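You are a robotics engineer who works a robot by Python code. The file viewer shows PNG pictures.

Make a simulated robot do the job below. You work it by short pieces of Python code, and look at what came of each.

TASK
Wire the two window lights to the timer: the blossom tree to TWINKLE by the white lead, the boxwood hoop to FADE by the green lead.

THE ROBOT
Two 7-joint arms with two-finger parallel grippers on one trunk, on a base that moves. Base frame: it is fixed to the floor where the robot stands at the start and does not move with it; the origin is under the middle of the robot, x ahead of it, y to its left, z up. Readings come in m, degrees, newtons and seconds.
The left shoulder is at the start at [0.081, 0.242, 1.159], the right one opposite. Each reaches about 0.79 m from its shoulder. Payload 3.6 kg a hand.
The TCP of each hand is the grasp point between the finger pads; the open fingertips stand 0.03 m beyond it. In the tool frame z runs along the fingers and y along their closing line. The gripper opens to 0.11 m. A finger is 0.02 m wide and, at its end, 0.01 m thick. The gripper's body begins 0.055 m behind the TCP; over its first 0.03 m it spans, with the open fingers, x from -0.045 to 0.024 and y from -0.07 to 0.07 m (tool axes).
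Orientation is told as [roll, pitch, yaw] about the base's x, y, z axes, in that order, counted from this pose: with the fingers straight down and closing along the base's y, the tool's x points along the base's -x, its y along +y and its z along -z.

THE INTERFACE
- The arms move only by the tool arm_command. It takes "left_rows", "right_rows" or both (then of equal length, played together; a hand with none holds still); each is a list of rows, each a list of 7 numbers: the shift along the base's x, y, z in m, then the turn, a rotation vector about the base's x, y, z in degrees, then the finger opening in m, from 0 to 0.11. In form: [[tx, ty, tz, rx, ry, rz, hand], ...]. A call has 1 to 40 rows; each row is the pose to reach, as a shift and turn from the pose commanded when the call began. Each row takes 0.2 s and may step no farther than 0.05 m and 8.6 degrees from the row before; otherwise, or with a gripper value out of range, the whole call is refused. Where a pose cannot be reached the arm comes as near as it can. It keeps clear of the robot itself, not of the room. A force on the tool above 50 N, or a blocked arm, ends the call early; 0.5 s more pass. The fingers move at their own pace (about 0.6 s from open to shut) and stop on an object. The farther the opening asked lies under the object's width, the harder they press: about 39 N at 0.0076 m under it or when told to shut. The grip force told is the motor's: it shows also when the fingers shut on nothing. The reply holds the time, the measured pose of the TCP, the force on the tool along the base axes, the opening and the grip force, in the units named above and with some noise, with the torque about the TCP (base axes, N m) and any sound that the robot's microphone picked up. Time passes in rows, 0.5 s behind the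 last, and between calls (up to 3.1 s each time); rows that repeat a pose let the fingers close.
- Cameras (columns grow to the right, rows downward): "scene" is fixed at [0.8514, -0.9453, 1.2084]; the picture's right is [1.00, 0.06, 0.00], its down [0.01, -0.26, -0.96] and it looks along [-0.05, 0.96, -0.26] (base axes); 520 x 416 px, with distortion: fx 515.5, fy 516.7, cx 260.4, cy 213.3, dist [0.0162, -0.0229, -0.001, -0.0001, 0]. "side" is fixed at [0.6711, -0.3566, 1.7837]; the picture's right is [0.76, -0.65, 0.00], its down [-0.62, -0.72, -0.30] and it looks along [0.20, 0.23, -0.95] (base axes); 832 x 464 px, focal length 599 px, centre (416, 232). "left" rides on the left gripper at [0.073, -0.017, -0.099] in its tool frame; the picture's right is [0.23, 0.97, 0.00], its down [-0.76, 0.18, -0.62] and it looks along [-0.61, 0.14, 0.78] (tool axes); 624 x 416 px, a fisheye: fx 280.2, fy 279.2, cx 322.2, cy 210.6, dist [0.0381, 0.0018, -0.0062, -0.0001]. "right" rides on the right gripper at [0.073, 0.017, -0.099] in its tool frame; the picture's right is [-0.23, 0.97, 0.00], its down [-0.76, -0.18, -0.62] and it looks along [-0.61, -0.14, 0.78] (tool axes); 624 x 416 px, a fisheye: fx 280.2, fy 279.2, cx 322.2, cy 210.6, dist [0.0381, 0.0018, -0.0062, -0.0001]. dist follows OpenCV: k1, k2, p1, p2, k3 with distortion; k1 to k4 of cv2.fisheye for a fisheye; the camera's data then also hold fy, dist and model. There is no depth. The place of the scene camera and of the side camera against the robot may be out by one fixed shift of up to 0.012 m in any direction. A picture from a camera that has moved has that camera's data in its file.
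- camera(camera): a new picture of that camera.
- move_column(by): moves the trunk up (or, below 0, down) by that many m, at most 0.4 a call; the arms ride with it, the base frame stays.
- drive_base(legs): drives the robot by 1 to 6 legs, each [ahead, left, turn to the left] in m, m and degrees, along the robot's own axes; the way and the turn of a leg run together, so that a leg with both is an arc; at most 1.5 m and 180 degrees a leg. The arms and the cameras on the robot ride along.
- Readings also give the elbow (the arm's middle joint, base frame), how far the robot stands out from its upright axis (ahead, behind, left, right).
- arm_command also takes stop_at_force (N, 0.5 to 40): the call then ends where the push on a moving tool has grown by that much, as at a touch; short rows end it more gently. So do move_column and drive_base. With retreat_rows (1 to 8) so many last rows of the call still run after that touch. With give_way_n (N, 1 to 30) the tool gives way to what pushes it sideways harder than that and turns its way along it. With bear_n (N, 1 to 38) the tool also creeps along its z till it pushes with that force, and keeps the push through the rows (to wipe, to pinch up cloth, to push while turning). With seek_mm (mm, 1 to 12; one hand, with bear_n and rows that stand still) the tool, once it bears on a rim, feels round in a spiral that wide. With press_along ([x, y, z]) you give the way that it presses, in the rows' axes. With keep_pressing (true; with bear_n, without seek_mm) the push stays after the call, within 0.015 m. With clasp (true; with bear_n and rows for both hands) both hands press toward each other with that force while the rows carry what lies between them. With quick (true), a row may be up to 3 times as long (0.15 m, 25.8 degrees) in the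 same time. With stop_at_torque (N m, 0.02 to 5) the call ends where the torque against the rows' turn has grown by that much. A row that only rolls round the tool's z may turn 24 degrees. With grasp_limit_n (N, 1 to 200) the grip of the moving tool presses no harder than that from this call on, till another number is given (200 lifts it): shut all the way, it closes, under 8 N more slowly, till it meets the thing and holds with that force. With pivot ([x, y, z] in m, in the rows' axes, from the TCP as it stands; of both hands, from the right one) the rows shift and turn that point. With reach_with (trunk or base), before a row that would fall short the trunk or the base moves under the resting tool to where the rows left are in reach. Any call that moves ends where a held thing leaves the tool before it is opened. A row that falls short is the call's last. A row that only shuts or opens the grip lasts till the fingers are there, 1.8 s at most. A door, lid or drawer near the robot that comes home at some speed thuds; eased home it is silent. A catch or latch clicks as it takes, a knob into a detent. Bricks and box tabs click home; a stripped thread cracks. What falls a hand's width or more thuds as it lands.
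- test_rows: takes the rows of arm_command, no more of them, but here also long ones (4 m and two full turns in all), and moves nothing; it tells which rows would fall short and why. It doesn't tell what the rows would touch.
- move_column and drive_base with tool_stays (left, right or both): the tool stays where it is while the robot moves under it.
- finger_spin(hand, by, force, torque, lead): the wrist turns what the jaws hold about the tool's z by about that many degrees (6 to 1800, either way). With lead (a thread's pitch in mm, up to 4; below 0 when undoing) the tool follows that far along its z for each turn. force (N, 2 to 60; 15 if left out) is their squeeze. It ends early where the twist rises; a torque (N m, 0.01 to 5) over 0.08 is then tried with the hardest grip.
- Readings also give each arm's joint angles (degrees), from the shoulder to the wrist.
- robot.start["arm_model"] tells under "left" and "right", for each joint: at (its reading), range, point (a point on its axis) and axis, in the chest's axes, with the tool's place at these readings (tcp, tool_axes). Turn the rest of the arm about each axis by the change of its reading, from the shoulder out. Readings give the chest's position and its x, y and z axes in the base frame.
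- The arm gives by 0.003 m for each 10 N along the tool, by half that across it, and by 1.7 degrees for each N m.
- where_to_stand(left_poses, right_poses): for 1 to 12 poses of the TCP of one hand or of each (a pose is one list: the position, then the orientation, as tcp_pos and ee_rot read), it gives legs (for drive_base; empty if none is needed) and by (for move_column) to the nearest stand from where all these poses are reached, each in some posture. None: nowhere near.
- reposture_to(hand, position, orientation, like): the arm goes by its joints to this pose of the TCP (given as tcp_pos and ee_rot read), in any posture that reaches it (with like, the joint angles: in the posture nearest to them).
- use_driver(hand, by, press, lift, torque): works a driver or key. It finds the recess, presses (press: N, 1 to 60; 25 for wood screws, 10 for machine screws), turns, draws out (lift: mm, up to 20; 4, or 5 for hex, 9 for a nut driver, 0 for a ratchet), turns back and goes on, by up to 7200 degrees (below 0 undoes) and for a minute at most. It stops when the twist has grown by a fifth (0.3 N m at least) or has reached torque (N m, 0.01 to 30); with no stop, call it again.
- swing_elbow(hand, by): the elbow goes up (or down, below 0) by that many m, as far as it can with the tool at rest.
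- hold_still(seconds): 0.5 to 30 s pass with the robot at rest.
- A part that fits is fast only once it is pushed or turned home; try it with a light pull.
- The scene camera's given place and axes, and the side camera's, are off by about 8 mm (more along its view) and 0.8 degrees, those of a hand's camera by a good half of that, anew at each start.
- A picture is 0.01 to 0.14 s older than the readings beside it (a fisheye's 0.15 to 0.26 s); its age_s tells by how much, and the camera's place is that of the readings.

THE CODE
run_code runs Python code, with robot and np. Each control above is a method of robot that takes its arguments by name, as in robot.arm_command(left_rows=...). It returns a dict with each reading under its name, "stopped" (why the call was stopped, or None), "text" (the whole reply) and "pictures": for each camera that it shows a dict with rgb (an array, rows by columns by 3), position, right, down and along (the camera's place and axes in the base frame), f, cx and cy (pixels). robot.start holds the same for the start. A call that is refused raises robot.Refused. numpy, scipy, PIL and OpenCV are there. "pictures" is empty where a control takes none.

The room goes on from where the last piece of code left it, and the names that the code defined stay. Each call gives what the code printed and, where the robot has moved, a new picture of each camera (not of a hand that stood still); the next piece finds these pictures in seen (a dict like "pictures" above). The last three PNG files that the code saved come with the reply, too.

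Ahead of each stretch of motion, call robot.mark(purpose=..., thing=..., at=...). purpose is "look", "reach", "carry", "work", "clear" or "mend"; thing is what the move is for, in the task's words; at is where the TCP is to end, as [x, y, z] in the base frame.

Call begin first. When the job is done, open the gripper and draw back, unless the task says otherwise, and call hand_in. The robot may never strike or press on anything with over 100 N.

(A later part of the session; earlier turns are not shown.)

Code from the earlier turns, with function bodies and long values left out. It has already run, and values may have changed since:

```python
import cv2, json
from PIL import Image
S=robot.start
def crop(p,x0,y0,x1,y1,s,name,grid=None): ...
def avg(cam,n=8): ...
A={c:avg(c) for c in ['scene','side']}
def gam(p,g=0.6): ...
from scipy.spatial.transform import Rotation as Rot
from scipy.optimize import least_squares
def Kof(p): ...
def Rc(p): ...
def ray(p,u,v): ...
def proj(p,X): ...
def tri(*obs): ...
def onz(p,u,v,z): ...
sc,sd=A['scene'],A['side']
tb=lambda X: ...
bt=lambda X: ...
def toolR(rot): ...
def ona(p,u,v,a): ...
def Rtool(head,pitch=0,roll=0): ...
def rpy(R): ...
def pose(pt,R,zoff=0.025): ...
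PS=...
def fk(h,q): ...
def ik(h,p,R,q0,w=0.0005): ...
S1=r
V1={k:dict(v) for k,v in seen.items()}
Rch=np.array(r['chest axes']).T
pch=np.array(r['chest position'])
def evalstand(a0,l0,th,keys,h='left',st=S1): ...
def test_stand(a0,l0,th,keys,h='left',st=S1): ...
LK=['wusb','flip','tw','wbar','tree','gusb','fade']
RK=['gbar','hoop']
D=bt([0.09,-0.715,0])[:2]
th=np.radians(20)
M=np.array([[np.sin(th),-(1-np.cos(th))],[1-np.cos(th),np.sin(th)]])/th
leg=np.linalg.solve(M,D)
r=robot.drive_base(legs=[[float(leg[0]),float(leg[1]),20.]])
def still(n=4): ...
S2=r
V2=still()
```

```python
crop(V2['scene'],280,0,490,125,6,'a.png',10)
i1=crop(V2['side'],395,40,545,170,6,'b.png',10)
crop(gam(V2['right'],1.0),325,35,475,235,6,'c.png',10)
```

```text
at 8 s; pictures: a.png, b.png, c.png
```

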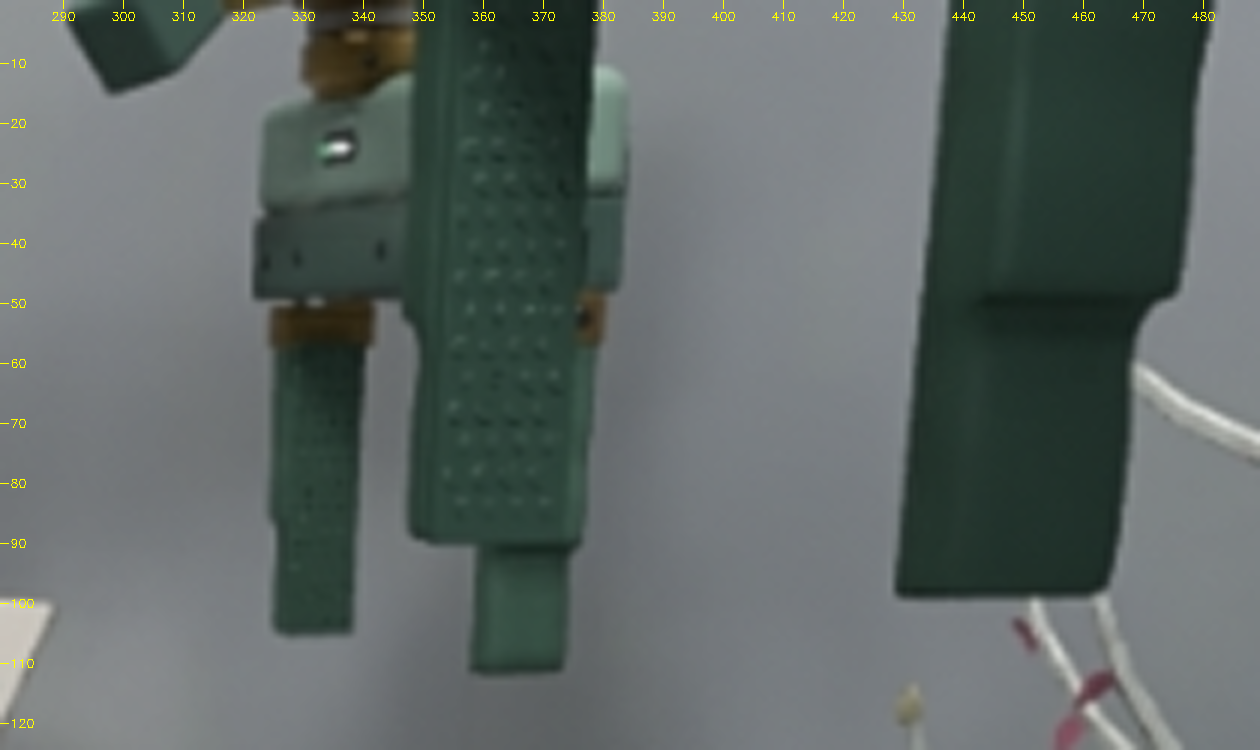

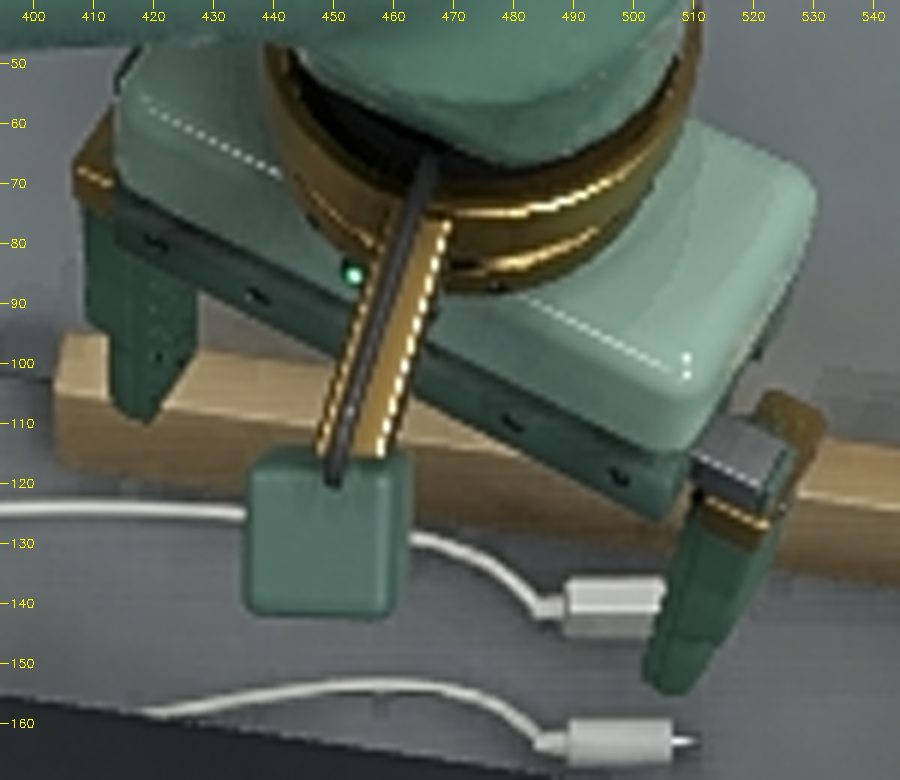

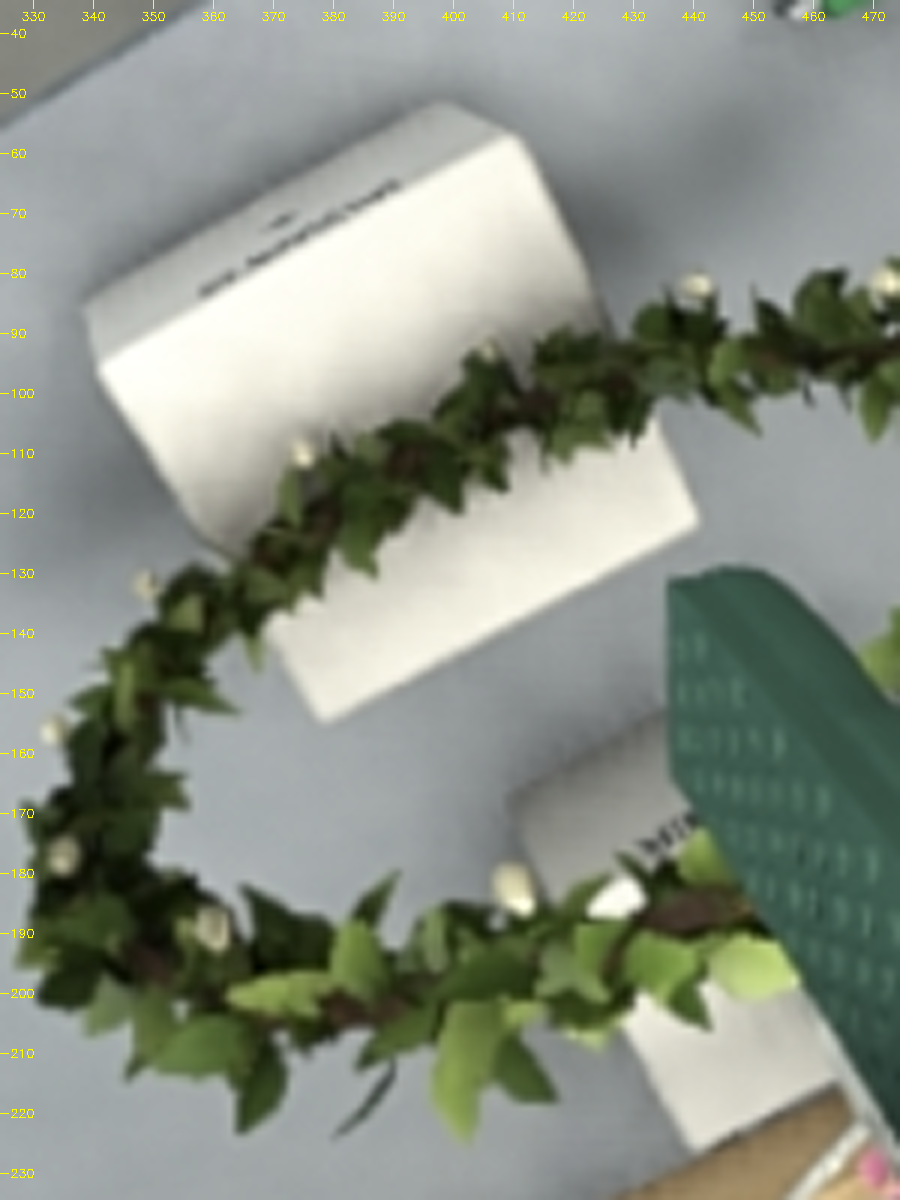

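```python
for st,V in [(S,S['pictures']),(S1,V1),(S2,V2)]:
  for h in ['left','right']:
    R=toolR(st[h+'_ee_rot']);p=np.array(st[h+'_tcp_pos']);c=V[h]
    print(h,R.T@(c['position']-p),(Rc(c)@R)[0],(Rc(c)@R)[2],c['position'])
def nomcam(h):
    s=1 if h=='left' else -1
    pos=np.array([0.073,-0.017*s,-0.099]);al=-pos/np.linalg.norm(pos)
    al=np.array([-0.6075,0.1415*s,0.7816]);al/=np.linalg.norm(al)
    rt=np.array([0.2268*s,0.9739,0]);rt-=al*(al@rt);rt/=np.linalg.norm(rt)
    return pos,np.array([rt,np.cross(al,rt),al])
def tool_from_cam(h,c):
    pos,Rn=nomcam(h);R=Rot.from_matrix(Rc(c).T@Rn).as_matrix();return np.array(c['position'])-R@pos,R
for h in ['left','right']:
    p,R=tool_from_cam(h,V2[h]);print(h,p,rpy(R),S2[h+'_tcp_pos'],S2[h+'_ee_rot'])
    pts=np.array([[x,y,.03] for y in(-.055,.055) for x in (.01,-.01)])@R.T+p
    print(proj(sc,pts),proj(sd,pts))
```

```text
left [ 0.0744 -0.018  -0.0989] [0.2282 0.9736 0.0002] [-0.607   0.1422  0.7818] [0.4281 0.1734 1.1425]
right [ 0.0721  0.0189 -0.0996] [-0.2273  0.9738 -0.0009] [-0.6091 -0.1414  0.7804] [ 0.2929 -0.1733  1.187 ]
left [ 0.0736 -0.0164 -0.0986] [0.2263 0.974  0.0013] [-0.6056  0.1398  0.7834] [0.429  0.1732 1.2609]
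right [ 0.0714  0.0175 -0.1008] [-0.2256  0.9742  0.0033] [-0.6064 -0.143   0.7822] [ 0.2938 -0.1749  1.3062]
left [ 0.0732 -0.0186 -0.0988] [0.2303 0.9731 0.0004] [-0.6066  0.1433  0.782 ] [ 0.8741 -0.1743  1.2621]
right [ 0.071   0.0183 -0.0991] [-0.2264  0.974   0.0015] [-0.6071 -0.1423  0.7818] [ 0.8581 -0.547   1.3062]
left [ 0.9377 -0.1343  1.1632] [ 0.0708 -0.0711 19.0048] [0.9375, -0.1329, 1.1635] [0.1, -0.1, 18.8]
[[355.2139 126.6915]
 [367.8358 126.2753]
 [325.4212 120.0636]
 [336.7048 119.7416]] [[499.9579 151.314 ]
 [507.7894 138.1464]
 [420.0309 109.5549]
 [428.2484  96.9793]]
right [ 0.9325 -0.5397  1.207 ] [ 0.0203  0.1362 18.7255] [0.931, -0.5415, 1.2069] [0.1, 0.1, 18.7]
[[424.6952 121.5895]
 [451.0482 120.874 ]
 [352.3658 110.2498]
 [373.5083 109.8377]] [[789.6535 426.9835]
 [796.7859 408.3544]
 [683.5378 367.5072]
 [691.3957 349.9206]]
at 8 s; pictures: none, as the robot has not moved
```

```python
VIEWS={'sc':('scene',sc),'sd':('side',sd),'L0':('left',A['left']),'R0':('right',A['right']),'L2':('left',V2['left']),'R2':('right',V2['right'])}
TOOL={'L0':(np.array(S['left_tcp_pos']),toolR(S['left_ee_rot'])),'R0':(np.array(S['right_tcp_pos']),toolR(S['right_ee_rot'])),
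      'L2':(np.array(S2['left_tcp_pos']),toolR(S2['left_ee_rot'])),'R2':(np.array(S2['right_tcp_pos']),toolR(S2['right_ee_rot']))}
for k in TOOL: TOOL[k]=tool_from_cam(VIEWS[k][0],VIEWS[k][1])
OBS=[] # (view, point, u, v, sigma)
def ob(v,d,s=0.7):
    for k,uv in d.items(): OBS.append((v,k,uv[0],uv[1],s))
ob('sc',{'tm_FLt':(255.3,218.3),'tm_FLb':(255.3,260),'tm_FRb':(336.5,301),'tm_BRt':(388.3,237.7),'tm_BLt':(301,208.2),'tm_BRb':(385.3,283.5),
 'hp_FLt':(319.5,329.5),'hp_FRt':(401,379),'hp_FLb':(317.5,385),'hp_BLt':(387,303.5),'hp_BRb':(463,399.5),'tr_FLt':(411.7,277.7),'tr_FRb':(483,358),'tr_BLt':(458,259.5)},1.0)
ob('sc',{'s_st':(266.6,245.2),'s_tw':(291.5,256.6),'s_fa':(319.3,269.1),'s_hp':(353.5,377),'s_tr':(446,313),'gb_tip':(254.5,349.5),'gb_rear':(232.7,335.5),'gu_rear':(256.7,324),'bat':(355.5,222),'sail1':(265,304),
 'b4':(443,334.5),'b3':(402.5,339),'b5':(473.5,301),'b6':(480.5,245.5),'b7':(459.5,187.5),'b8':(419.5,151),'b9':(377,144),'b10':(344,163),'b11':(326,198),'b1':(337.5,284),'b12':(324,241),'b2':(365.5,319)})
ob('sd',{'tm_FLt':(354.5,215.5),'tm_FLb':(360,231.7),'tm_FRb':(488,251.3),'tm_BRt':(501.8,171),'tm_BLt':(367.7,151.2),'tm_FRt':(492.7,237),
 'hp_FLt':(575,365),'hp_FRt':(653,378.5),'hp_FLb':(563.7,370),'tr_FLt':(566.5,232),'tr_FRb':(627,252.5),'tr_FRt':(639.3,240.5),'tr_BLt':(569.5,166.5),'tr_FLb':(556.5,244.5)},1.0)
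ob('sd',{'s_hp':(607.5,375),'s_tr':(597,243),'gb_tip':(502.5,371.8),'gb_rear':(472.5,368.5),'gu_rear':(475,341.5),'wb_rear':(484,163.2),'wu_rear':(483.7,141),'wb_tip':(511,163),'bat':(403.5,104),'sail1':(448.5,305),
 'b1':(574,333),'b2':(600.5,341),'b3':(636,347),'b4':(674.5,350.5),'b5':(708,350),'b6':(726.5,344.5),'b7':(722.5,336),'b8':(693.5,325.5),'b9':(647.5,317.5),'b10':(602.5,315),'b11':(571.5,317.5),'b12':(562.5,324)})
ob('L2',{'tm_FRt':(260,39.5),'tm_FLt':(444.5,22.3),'tm_BRt':(278.5,124.8),'tm_BLt':(443.5,108),'tr_FRt':(124.7,105.5),'tr_FLt':(186.7,81.5),'tr_BRt':(157,167.8),'tr_FLb':(205,71),'hp_BRt':(89.5,55),'hp_BLt':(148.7,27),'hp_BLb':(172.3,23.5)},1.0)
ob('L2',{'wb_rear':(307,131.3),'wu_rear':(315,154),'wb_tip':(280,139),'bat':(407.7,169.5)})
ob('R2',{'tm_FLb':(582,59),'tm_FLt':(610.3,70.5),'tm_BLt':(613.5,121.5),'tm_BRt':(537,166.2),'tm_FRt':(528,114.5),'tm_BRb':(515,146.5),'hp_FLt':(410.5,56.5),'hp_FRt':(340.7,96),'hp_BLt':(441.3,121.7),'hp_BRt':(378.5,155.2),'hp_FLb':(398,50.7),'hp_FRb':(338,86),'tr_FRb':(409,167),'tr_BRt':(440.5,227)},1.0)
ob('R2',{'s_hp':(371.5,71),'s_fa':(531,97),'s_tw':(558.5,82),'gb_tip':(443,14),'gb_rear':(466,2.7),'gu_rear':(478,25),'wb_tip':(513,169.7),'wu_rear':(534.5,173.3),'bat':(592,163),'sail1':(509.5,40.5),
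 'b2':(405.7,93),'b3':(375,110),'b4':(348.7,131.7),'b5':(333,156.3),'b6':(335,177),'b7':(360,189),'b8':(410,182.7),'b1':(440.5,82),'b12':(472,81.5),'b11':(494.5,93.5),'b10':(496,119)})
# points fixed in the tool frame: (view, tool view, xyz, u, v, sigma)
TOBS=[]
fp=[(.01,-.055,.03),(-.01,-.055,.03),(.01,.055,.03),(-.01,.055,.03)]
for x,uv in zip(fp,[(230.5,138.8),(228.8,170.3),(428,180.3),(415.3,205.5)]): TOBS.append(('L2','L2',x,*uv,0.8))
for x,uv in zip(fp,[(228.3,172.8),(241.2,200),(435.7,131),(436,163.5)]): TOBS.append(('R2','R2',x,*uv,0.8))
TOBS+=[('sc','L2',(0,-.06,.03),365.7,111.5,1),('sc','L2',(0,.06,.03),331.7,105,1),('sc','R2',(0,-.06,.03),446.5,99,1.5),('sc','R2',(0,.06,.03),362,90,1.5),
       ('sd','L2',(.01,.055,.03),419,110.3,1.5),('sd','L2',(-.01,.055,.03),427,98.5,1.5),('sd','L2',(.01,-.06,.03),505,154.5,1.5)]
PRM={}
for c,(sp,sr) in {'scene':(.008,.8),'side':(.008,.8),'left':(.004,.4),'right':(.004,.4)}.items(): PRM['c_'+c]=(np.zeros(6),np.array([sp]*3+[sr]*3))
PRM['zt']=(np.array([0.86]),np.array([1.]))
PRM['tm']=(np.array([0.55,-0.677,0,0.2,0.105,0.078]),np.ones(6)*10)
PRM['hp']=(np.array([0.389,-0.965,0,0.11,0.11,0.064]),np.ones(6)*10)
PRM['tr']=(np.array([0.58,-0.938,0,0.11,0.11,0.064]),np.ones(6)*10)
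for k,v in {'s_st':(.058,.035),'s_tw':(0,.035),'s_fa':(-.058,.035),'s_hp':(0,.035),'s_tr':(0,.035)}.items(): PRM[k]=(np.array(v),np.ones(2))
def camv(x,v):
    c,p=VIEWS[v];d=x['c_'+c];q=dict(p)
    Rv=Rc(p).T;pos=np.array(p['position'],float)
    if 'v_'+v in x:
        e=x['v_'+v];pos=pos+e[:3];Rv=Rot.from_rotvec(e[3:],degrees=True).as_matrix()@Rv
    q['position']=pos+Rv@d[:3];Rv=Rv@Rot.from_rotvec(d[3:],degrees=True).as_matrix()
    q['right'],q['down'],q['along']=Rv.T
    return q
def boxpt(x,b,da,dl,dz):
    a,l,yw=x[b][:3];c,s=np.cos(np.radians(yw)),np.sin(np.radians(yw))
    return bt([a+c*da-s*dl,l+s*da+c*dl,x['zt'][0]+dz])
def point(x,k):
    if k[:3] in('tm_','hp_','tr_'):
        b=k[:2];w,d,h=x[b][3:];return boxpt(x,b,d*(k[3]=='B'),w/2*(1 if k[4]=='L' else -1),h*(k[5]=='t'))
    if k[:2]=='s_':
        b={'s_hp':'hp','s_tr':'tr'}.get(k,'tm');return boxpt(x,b,0,*x[k])
    return x['p_'+k]
def solve(x0=None,verbose=True):
    P=dict(PRM)
    for v in VIEWS:
        if v not in('sc','sd'): P['v_'+v]=(np.zeros(6),np.array([.0006]*3+[.08]*3))
    for k in {o[1] for o in OBS}:
        if k[:3] not in('tm_','hp_','tr_') and k[:2]!='s_':
            os_=[(VIEWS[o[0]][1],o[2],o[3]) for o in OBS if o[1]==k]
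            P['p_'+k]=(tri(*os_)[0] if len(os_)>1 else onz(*os_[0],0.87),np.ones(3))
    ks=list(P);n=np.cumsum([0]+[len(P[k][0]) for k in ks]);m=np.concatenate([P[k][0] for k in ks]);sg=np.concatenate([P[k][1] for k in ks])
    un=lambda z:{k:z[n[i]:n[i+1]] for i,k in enumerate(ks)}
    byv={v:[o for o in OBS if o[0]==v] for v in VIEWS}
    def res(z,lab=False):
        x=un(z);out=[];L=[];C={v:camv(x,v) for v in VIEWS};pc={k:point(x,k) for k in {o[1] for o in OBS}}
        for v,os_ in byv.items():
            if not os_: continue
            e=proj(C[v],[pc[o[1]] for o in os_])-np.array([o[2:4] for o in os_]);out.append((e/np.array([[o[4]] for o in os_])).ravel());L+=[(v,o[1],ee) for o,ee in zip(os_,e)]
        for v,t,X,u,w,s in TOBS:
            p,R=TOOL[t];e=x['v_'+t];c=np.array(VIEWS[t][1]['position']);Xw=c+e[:3]+Rot.from_rotvec(e[3:],degrees=True).apply(p+R@np.array(X)-c)
            ee=proj(C[v],Xw)[0]-[u,w];out.append(ee/s);L.append((v,t+str(X),ee))
        for f in EXTRA: out.append(np.atleast_1d(f(x)))
        if lab: return L
        return np.r_[np.concatenate(out),(z-m)/sg]
    z0=np.concatenate([(x0[k] if x0 and k in x0 else P[k][0]) for k in ks])
    r=least_squares(res,z0,x_scale=np.minimum(sg,np.where(sg>0.07,1,0.01)),loss='soft_l1',f_scale=2,max_nfev=30)
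    x=un(r.x);cov=np.linalg.pinv(r.jac.T@r.jac);sdv=un(np.sqrt(np.diag(cov)))
    if verbose:
        for v,k,e in res(r.x,True):
            if np.abs(e).max()>1.5: print('  res',v,k,e.round(1))
        for k in ks:
            if k[:2]=='v_' or k[:3]=='p_b' and k!='p_bat': continue
            print(k,tb(x[k]) if k[:2]=='p_' else x[k],'+-',sdv[k])
    return x
EXTRA=[]
import time;t=time.time();X=solve();print(time.time()-t)
```

```text
res sd tr_FRb [-2.3  0.6]
  res L2 tr_BRt [-1.7  1. ]
c_scene [ 0.0056  0.0063  0.0188 -1.0116 -0.2535 -0.3863] +- [0.0017 0.0016 0.0023 0.1373 0.1459 0.1865]
c_side [ 0.0091  0.0019  0.0097  0.458  -0.6815  0.1298] +- [0.003  0.003  0.0021 0.2138 0.2171 0.1485]
c_left [-0.0031 -0.0018 -0.0031  0.0186 -0.4514 -0.1191] +- [0.0008 0.0007 0.0007 0.2386 0.2326 0.1556]
c_right [-0.0044  0.0023  0.0042  0.4676 -0.2299 -0.3122] +- [0.0005 0.0006 0.0006 0.2082 0.1686 0.1362]
zt [0.861] +- [0.0017]
tm [ 0.5604 -0.6709 -0.4194  0.2059  0.1063  0.077 ] +- [0.0012 0.0012 0.2335 0.0011 0.0009 0.0011]
hp [ 0.395  -0.9621 -0.7944  0.1077  0.1077  0.0663] +- [0.001  0.001  0.319  0.0008 0.0009 0.001 ]
tr [ 0.5891 -0.9341  1.9422  0.107   0.1077  0.0665] +- [0.0013 0.0011 0.3979 0.001  0.0013 0.0011]
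s_st [0.0689 0.0368] +- [0.0022 0.0017]
s_tw [0.0027 0.036 ] +- [0.0016 0.0015]
s_fa [-0.0639  0.0367] +- [0.0014 0.0014]
s_hp [0.001  0.0379] +- [0.0007 0.0011]
s_tr [0.0003 0.0377] +- [0.0009 0.0011]
p_bat [ 0.7765 -0.6045  0.9015] +- [0.0016 0.0025 0.0025]
p_gu_rear [ 0.4156 -0.772   0.8685] +- [0.0013 0.0013 0.002 ]
p_gb_rear [ 0.3763 -0.7737  0.8656] +- [0.0013 0.0013 0.002 ]
p_wu_rear [ 0.7478 -0.7443  0.8689] +- [0.0021 0.0021 0.0037]
p_wb_tip [ 0.7151 -0.7935  0.8653] +- [0.002  0.0017 0.0034]
p_gb_tip [ 0.3777 -0.818   0.8665] +- [0.0012 0.0012 0.002 ]
p_sail1 [ 0.4645 -0.7251  0.8644] +- [0.0013 0.0015 0.0021]
p_wb_rear [ 0.707  -0.7496  0.8698] +- [0.0062 0.0036 0.0158]
13.504182577133179
at 8 s; pictures: none, as the robot has not moved
```

```python
def cam(name,p,x=None):
    """picture dict with the fitted camera correction"""
    x=x or X;d=x['c_'+name];q=dict(p);Rv=Rc(p).T
    q['position']=np.array(p['position'])+Rv@d[:3];q['right'],q['down'],q['along']=(Rv@Rot.from_rotvec(d[3:],degrees=True).as_matrix()).T
    return q
SC,SD,L2,R2=[camv(X,v) for v in('sc','sd','L2','R2')]
im=crop(gam(V2['left'],0.8),0,130,200,350,5,'a.png',10)
# epipolar lines of the side view's branch tips
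tipsd=[(585,140),(593.5,133),(599,107),(623.5,98),(643,139),(647.5,189),(638,112),(709,168.5)]
for i,uv in enumerate(tipsd):
    zs=np.arange(1.0,1.31,0.05);pts=proj(L2,[onz(SD,*uv,z) for z in zs])
    for z,p in zip(zs,pts):
        q=((p-[0,130]+.5)*5).astype(int);cv2.circle(im,tuple(q.tolist()),2,(255,0,0),-1);cv2.putText(im,'%d:%.2f'%(i,z),tuple(q.tolist()),0,0.35,(0,255,255),1)
Image.fromarray(im).save('a.png')
zt=X['zt'][0]
for n,uv,z in [('wu top rear',(489,138.7),.016),('wu top front',(505.7,138.7),.016),('wu tip top',(510.7,139.9),.014),('wu bot rear',(488.7,145.6),0),('wu bot front',(504.7,145.6),0),('wb rear',(489.3,163.3),.006),('wb front',(506.3,163),.006),
  ('gu top rear',(481.8,341.7),.016),('gu top front',(499.5,343.8),.016),('gu tip',(505.5,344.5),.014),('gb rear',(478,369),.006),('gb front',(497.2,371.3),.006),('batten foot',(500,130),0),('back edge',(380,100),0),('front edge',(416,381),0)]:
    print(n,tb(onz(SD,*uv,zt+z)))
for n,uv,z in [('wu top rear',(310,157.5),.016),('wu top front',(293,161.7),.016),('wb rear',(301.3,132.3),.006),('wb front',(284.3,138.2),.006),('batten foot',(300,168.5),0),('back edge',(430,167.5),0)]:
    print('L',n,tb(onz(L2,*uv,zt+z)))
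```

```text
wu top rear [ 0.7484 -0.7516  0.877 ]
wu top front [ 0.7526 -0.7788  0.877 ]
wu tip top [ 0.7527 -0.7874  0.875 ]
wu bot rear [ 0.7439 -0.7533  0.861 ]
wu bot front [ 0.748  -0.7798  0.861 ]
wb rear [ 0.709 -0.758  0.867]
wb front [ 0.7138 -0.7856  0.867 ]
gu top rear [ 0.4156 -0.7816  0.877 ]
gu top front [ 0.4166 -0.8079  0.877 ]
gu tip [ 0.4173 -0.817   0.875 ]
gb rear [ 0.3764 -0.7819  0.867 ]
gb front [ 0.3776 -0.8103  0.867 ]
batten foot [ 0.7757 -0.7686  0.861 ]
back edge [ 0.8014 -0.5575  0.861 ]
front edge [ 0.3452 -0.6939  0.861 ]
L wu top rear [ 0.7487 -0.7519  0.877 ]
L wu top front [ 0.752  -0.7796  0.877 ]
L wb rear [ 0.7088 -0.759   0.867 ]
L wb front [ 0.7144 -0.7867  0.867 ]
L batten foot [ 0.7748 -0.7739  0.861 ]
L back edge [ 0.8007 -0.5542  0.861 ]
at 8 s; pictures: a.png
```

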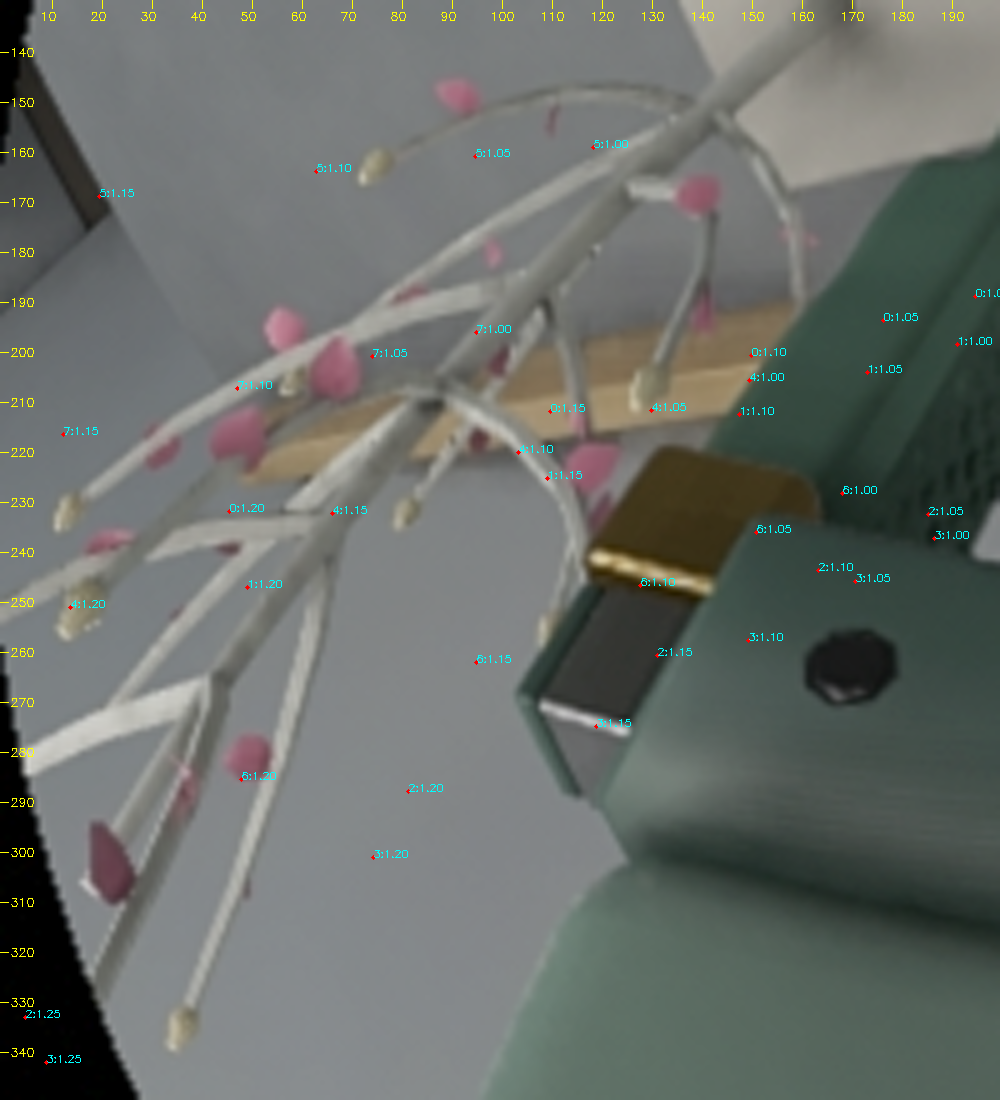

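```python
from scipy.interpolate import PchipInterpolator
from scipy.spatial.transform import Slerp
ZT=float(X['zt'][0])
bulbs=np.array([tb(X['p_b%d'%i]) for i in range(1,13)]);print('hoop',bulbs.mean(0),np.linalg.norm(bulbs-bulbs.mean(0),axis=1).mean())
HC=bulbs.mean(0)+[0.016,0,0]
BR=[]
for uv,z,z0 in [((585,140),1.125,1.03),((593.5,133),1.07,.98),((599,107),1.17,1.09),((623.5,98),1.24,1.17),((643,139),1.2,1.1),((647.5,189),1.085,.99),((638,112),1.15,1.06),((709,168.5),1.12,1.01)]:
    tip=tb(onz(SD,*uv,z));b0=np.array([0.643,-0.932,z0])
    BR+=[np.r_[b0[:2]+(tip[:2]-b0[:2])*np.sin(t*np.pi/2),z0+(z-z0)*(0.6*t*t+0.4*t)] for t in np.linspace(0,1,12)];print(tip)
BR=np.array(BR+[[0.643,-0.932,z] for z in np.arange(.93,1.23,.01)])
def sdbox(P,lo,hi):
    lo,hi=np.array(lo),np.array(hi);d=np.maximum(lo-P,P-hi);return np.linalg.norm(np.maximum(d,0),axis=1)+np.minimum(d.max(1),0)
def obst(P):
    o={'table':sdbox(P,[.345,-1.55,ZT-.04],[.81,.4,ZT]),'wall':0.801-P[:,0],'batten':sdbox(P,[.775,-1.4,ZT],[.81,-.604,.902])}
    for b,n in[('tm','timer'),('hp','hoopbase'),('tr','treebase')]:
        a,l,yw,w,d,h=X[b];o[n]=sdbox(P,[a,l-w/2,ZT],[a+d,l+w/2,ZT+h])
    q=P-HC;o['hoop']=np.hypot(np.hypot(q[:,1],q[:,2])-0.093,q[:,0])-0.026
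    o['tree']=np.linalg.norm(P[:,None]-BR[None],axis=2).min(1)-0.008
    o['cap']=sdbox(P,[.49,-.56,ZT],[.555,-.47,ZT+.055]);o['red']=sdbox(P,[.42,-.42,ZT],[.5,-.33,ZT+.07]);o['sail']=sdbox(P,[.43,-.727,ZT],[.47,-.52,ZT+.01])
    o['card']=np.maximum(sdbox(P,[.59,-.44,ZT],[.8,0,1.14]),(P[:,2]-.875)*.49-(P[:,0]-.595)*.87)
    return o
def boxpts(lo,hi,st=0.012):
    g=[np.linspace(a,b,max(2,int(np.ceil((b-a)/st))+1)) for a,b in zip(lo,hi)];return np.array(np.meshgrid(*g)).reshape(3,-1).T
def handpts(h,w):
    s=1 if h=='left' else -1;f=np.vstack([boxpts([-.01,w/2,.003],[.01,w/2+.01,.03]),boxpts([-.01,w/2,-.055],[.01,w/2+.015,.003])])
    parts={'finger':(np.vstack([f,f*[1,-1,1]]),0),'body':(np.vstack([boxpts([-.025,-.056,-.105],[.025,.056,-.055],.02),boxpts([-.045,-.04,-.1],[-.025,.04,-.058],.02)]),0),
      'neck':(np.array([[0,0,-.12],[0,0,-.15]]),.04),'wrist':(np.array([[0,0,-.19]]),.058),'cam':(np.array([[.083,-.019*s,-.112]]),.022)}
    return parts
def clearance(h,traj,lim=0.03,arm=True):
    best={};st=LAST;q=np.array(st[h+'_joint angles'],float);Rc_=np.array(st['chest axes']).T;pc=np.array(st['chest position'])
    for i,(p,R,w) in enumerate(traj):
        parts={k:(tb(P@R.T+p),r_) for k,(P,r_) in handpts(h,w).items()}
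        if arm:
            q,e=ik(h,Rc_.T@(p-pc),Rc_.T@R,q,w=0.003);J=tb(fk(h,q)[2]@Rc_.T+pc)
            parts['forearm']=(np.linspace(J[3],J[5],8),.05);parts['upper']=(np.linspace(J[1],J[3],8),.055)
        for k,(P,r_) in parts.items():
            for n,d in obst(P).items():
                d=d.min()-r_
                if d<best.get((k,n),(lim,))[0]: best[(k,n)]=(round(float(d),4),i)
    if arm: print('model joints',q.round(0),'elbow',J[3].round(2))
    print('clearance',best)
CMD={}
def sync(h,r):
    CMD[h]=[np.array(r[h+'_tcp_pos']),toolR(r[h+'_ee_rot']),r[h+'_grip_width']]
LAST=S2
for h in['left','right']:
    p,R=tool_from_cam(h,V2[h]);CMD[h]=[(p+S2[h+'_tcp_pos'])/2,R,0.11]
def W(pt,R,w,z=0.03,x=0.):
    """waypoint: the tool point (x,0,z) at table point pt"""
    return (bt(pt)-R@np.array([x,0,z]),R,w)
def path(h,wps,v=0.035,wd=7.0,ease=True,nmin=2):
    P=[tuple(CMD[h])]+list(wps);R0=P[0][1]
    pos=np.array([p[0] for p in P]);rv=np.array([Rot.from_matrix(p[1]@R0.T).as_rotvec(degrees=True) for p in P]);ws=np.array([p[2] for p in P])
    seg=[max(np.linalg.norm(pos[i+1]-pos[i])/v,np.degrees(Rot.from_matrix(P[i+1][1]@P[i][1].T).magnitude())/wd,1e-3) for i in range(len(P)-1)]
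    s=np.r_[0,np.cumsum(seg)];f=PchipInterpolator(s,np.c_[pos,rv,ws]);n=max(nmin,int(np.ceil(s[-1]))+(1 if ease else 0))
    while True:
        t=np.arange(1,n+1)/n
        if ease and n>2:
            vv=np.ones(n);vv[0]=.55;vv[-1]=.4
            if n>5: vv[-2]=.75
            t=np.cumsum(vv)/vv.sum()
        Y=f(t*s[-1]);tr=[(y[:3],Rot.from_rotvec(y[3:6],degrees=True).as_matrix()@R0,float(np.clip(y[6],0,.11))) for y in Y]
        al=[P[0]]+tr
        if all(np.linalg.norm(b[0]-a[0])<.049 and np.degrees(Rot.from_matrix(b[1]@a[1].T).magnitude())<8.4 for a,b in zip(al,al[1:])): return tr
        n+=1
def rows(h,tr):
    p0,R0,_=CMD[h];return [[float(x) for x in np.r_[p-p0,Rot.from_matrix(R@R0.T).as_rotvec(degrees=True),w]] for p,R,w in tr]
def check(h,tr,**k):
    print(len(tr),'rows;',robot.test_rows(**{h+'_rows':rows(h,tr)})['text']);clearance(h,tr,**k)
def tip(h,r=None,z=0.03):
    r=r or LAST;return tb(np.array(r[h+'_tcp_pos'])+toolR(r[h+'_ee_rot'])[:,2]*z)
def run(h,tr,**k):
    global LAST
    r=robot.arm_command(**{h+'_rows':rows(h,tr)},**k);LAST=r
    if r['stopped'] or any(x in k for x in('bear_n','give_way_n')):
        w=tr[-1][2];sync(h,r);CMD[h][2]=w
    else: CMD[h]=list(tr[-1])
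    err=tb(np.array(r[h+'_tcp_pos'])-tr[-1][0]);er=tb(Rot.from_matrix(toolR(r[h+'_ee_rot'])@tr[-1][1].T).as_rotvec(degrees=True))
    print('t',r['time'],'stopped',r['stopped'],'| tips',tip(h),'err mm',(err*1000).round(1),'deg',er.round(1),'| F',tb(r[h+'_wrist_force']).round(1),'M',tb(r[h+'_moment']).round(2),'| w',r[h+'_grip_width'],r[h+'_gripper_force'],'| elbow',tb(r[h+'_elbow']).round(2),r[h+'_joint angles'])
    known=('time','left_','right_','trunk','robot x','stands','chest')
    for ln in r['text'].split('\n'):
        if not ln.startswith(known): print('   >',ln)
    return r
def mark(p,t,wp): robot.mark(purpose=p,thing=t,at=[round(float(x),4) for x in wp[0]])
Rg=Rtool(-82,0,13);G=np.array([0.7484,-0.7655,ZT+.008])
up=-tb(Rg[:,2])
pre=W(G+up*0.075,Rg,0.03);mid=W([0.70,-0.745,1.04],Rtool(-60,0,8),0.05)
tr=path('left',[mid,pre]);check('left',tr)
clearance('left',[W(G+up*d,Rg,0.021) for d in(.05,.03,.01,0)])
```

```text
hoop [ 0.4327 -0.9622  1.0322] 0.09479128792065393
[ 0.6357 -0.8547  1.125 ]
[ 0.6773 -0.8767  1.07  ]
[ 0.6551 -0.8576  1.17  ]
[ 0.626  -0.8646  1.24  ]
[ 0.6055 -0.8987  1.2   ]
[ 0.6023 -0.944   1.085 ]
[ 0.6677 -0.9075  1.15  ]
[ 0.6234 -1.0027  1.12  ]
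10 rows; every row is in reach
model joints [ 83.  18. -93.  59.  97. -89.  10.] elbow [ 0.53 -0.54  1.22]
clearance {('wrist', 'tree'): (0.0221, 8)}
model joints [  79.   10. -104.   40.  100.  -73.   -4.] elbow [ 0.51 -0.58  1.19]
clearance {('finger', 'batten'): (0.0054, 3), ('body', 'wall'): (0.014, 3), ('wrist', 'tree'): (0.0284, 0), ('finger', 'table'): (0.0034, 3), ('body', 'timer'): (0.0055, 3)}
at 8 s; pictures: scene, side
```

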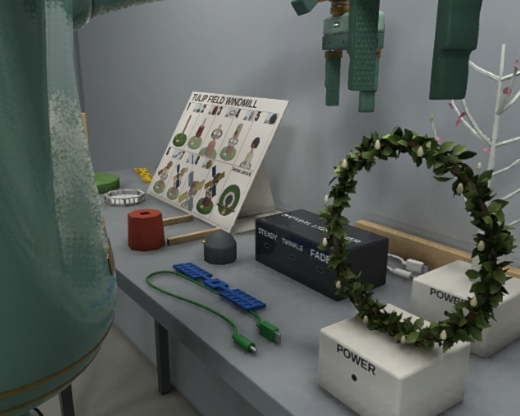

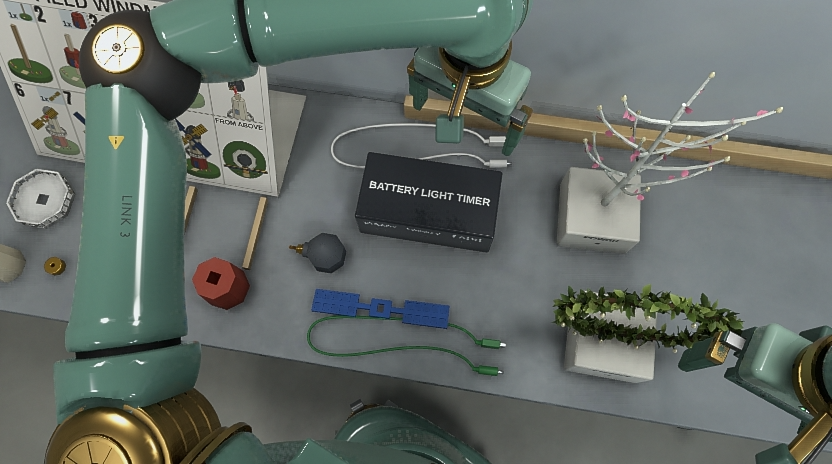

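```python
pre=W(G+up*0.06,Rg,0.026)
print(robot.test_rows(left_rows=rows('left',path('left',[mid,pre,W(G,Rg,.021)])))['text'])
tr=path('left',[mid,pre])
mark('reach','white lead, flat plug',pre)
r=run('left',tr)
V3=still();S3=r
```

```text
every row is in reach
t 11.3 stopped None | tips [ 0.7356 -0.7698  0.927 ] err mm [ 0.7 -2.4 -0.4] deg [0.1 0.2 0. ] | F [ 0.   0.  -1.1] M [-0.01 -0.   -0.02] | w 0.0259 0.0 | elbow [ 0.53 -0.54  1.21] [80.2, 17.5, -89.9, 56.4, 94.7, -88.9, 8.2]
   > left joints allow a turn about the tool's z of: [180.0, -160.0]
at 11 s; pictures: scene, left, side
```

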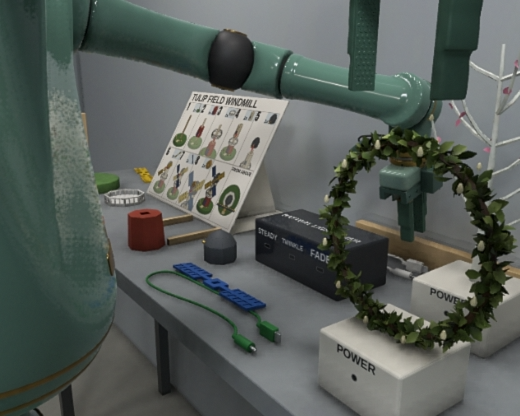

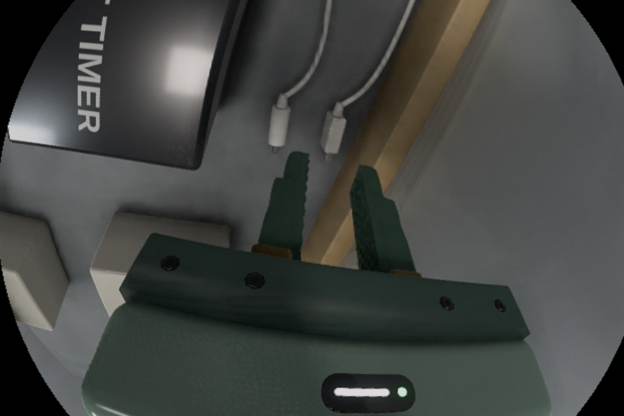

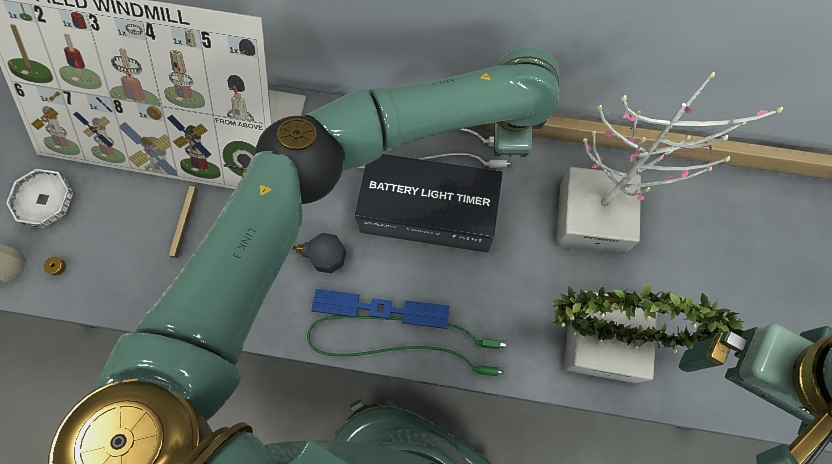

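```python
def plugframe(c,head,roll=0,pitch=0):
    """c: body centre (table axes); x along the plug, y across the wide side, z across the thin side"""
    return np.array(c,float),Rot.from_euler('ZYX',[head,-pitch,roll],degrees=True).as_matrix()
def boxedges(lo,hi):
    C=np.array([[x,y,z] for x in(lo[0],hi[0]) for y in(lo[1],hi[1]) for z in(lo[2],hi[2])])
    return [np.linspace(C[i],C[j],5) for i in range(8) for j in range(i+1,8) if bin(i^j).count('1')==1]
def circ(x,r): t=np.linspace(0,2*np.pi,25);return np.c_[np.full(25,x),r*np.cos(t),r*np.sin(t)]
UB=dict(L=.0277,W=.016,T=.009,sl=.0085,sw=.012,st=.0045);BB=dict(L=.0283,r=.0058,sl=.008,sr=.0028)
def usb(c,R,U=None):
    U=U or UB;E=boxedges([-U['L']/2,-U['W']/2,-U['T']/2],[U['L']/2,U['W']/2,U['T']/2])+boxedges([U['L']/2,-U['sw']/2,-U['st']/2],[U['L']/2+U['sl'],U['sw']/2,U['st']/2])
    return [bt(e@R.T+c) for e in E]
def barrel(c,R):
    B=BB;E=[circ(-B['L']/2,B['r']),circ(B['L']/2,B['r']),circ(B['L']/2+B['sl'],B['sr']),circ(B['L']/2,B['sr'])]
    return [bt(e@R.T+c) for e in E]
def fingers(p,R,w): return [e@R.T+p for s in(1,-1) for e in boxedges([-.01,s*w/2,0.003],[.01,s*(w/2+.01),.03])]
def over(p,box,s,lines,name=None,g=0.7,cols=[(255,0,0),(0,255,255),(255,255,0),(255,0,255)]):
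    x0,y0,x1,y1=box;im=crop(gam(p,g),x0,y0,x1,y1,s,'_t.png',10 if s>4 else 20)
    for L,col in zip(lines,cols):
        for e in L:
            q=((proj(p,e)-[x0,y0]+.5)*s-.5)*16;cv2.polylines(im,[q.astype(np.int32)],False,col,1,cv2.LINE_AA,4)
    import os;os.remove('_t.png')
    if name: Image.fromarray(im).save(name)
    return im
L3=cam('left',V3['left']);p3,R3=tool_from_cam('left',V3['left']);print(tb(p3+R3[:,2]*.03),tip('left'))
wu=plugframe([0.7504,-0.7655,ZT+.008],-82.1,90);wb=plugframe([0.7115,-0.7725,ZT+.0058],-79.5)
over(L3,(255,85,395,215),8,[usb(*wu)+barrel(*wb),fingers(p3,R3,.026)],'a.png')
crop(gam(V3['left'],.7),255,85,365,175,10,'b.png',10)
crop(gam(V3['left'],.7),0,100,250,340,4,'c.png',20)
```

```text
[ 0.7336 -0.7691  0.9272] [ 0.7356 -0.7698  0.927 ]
at 11 s; pictures: a.png, b.png, c.png
```

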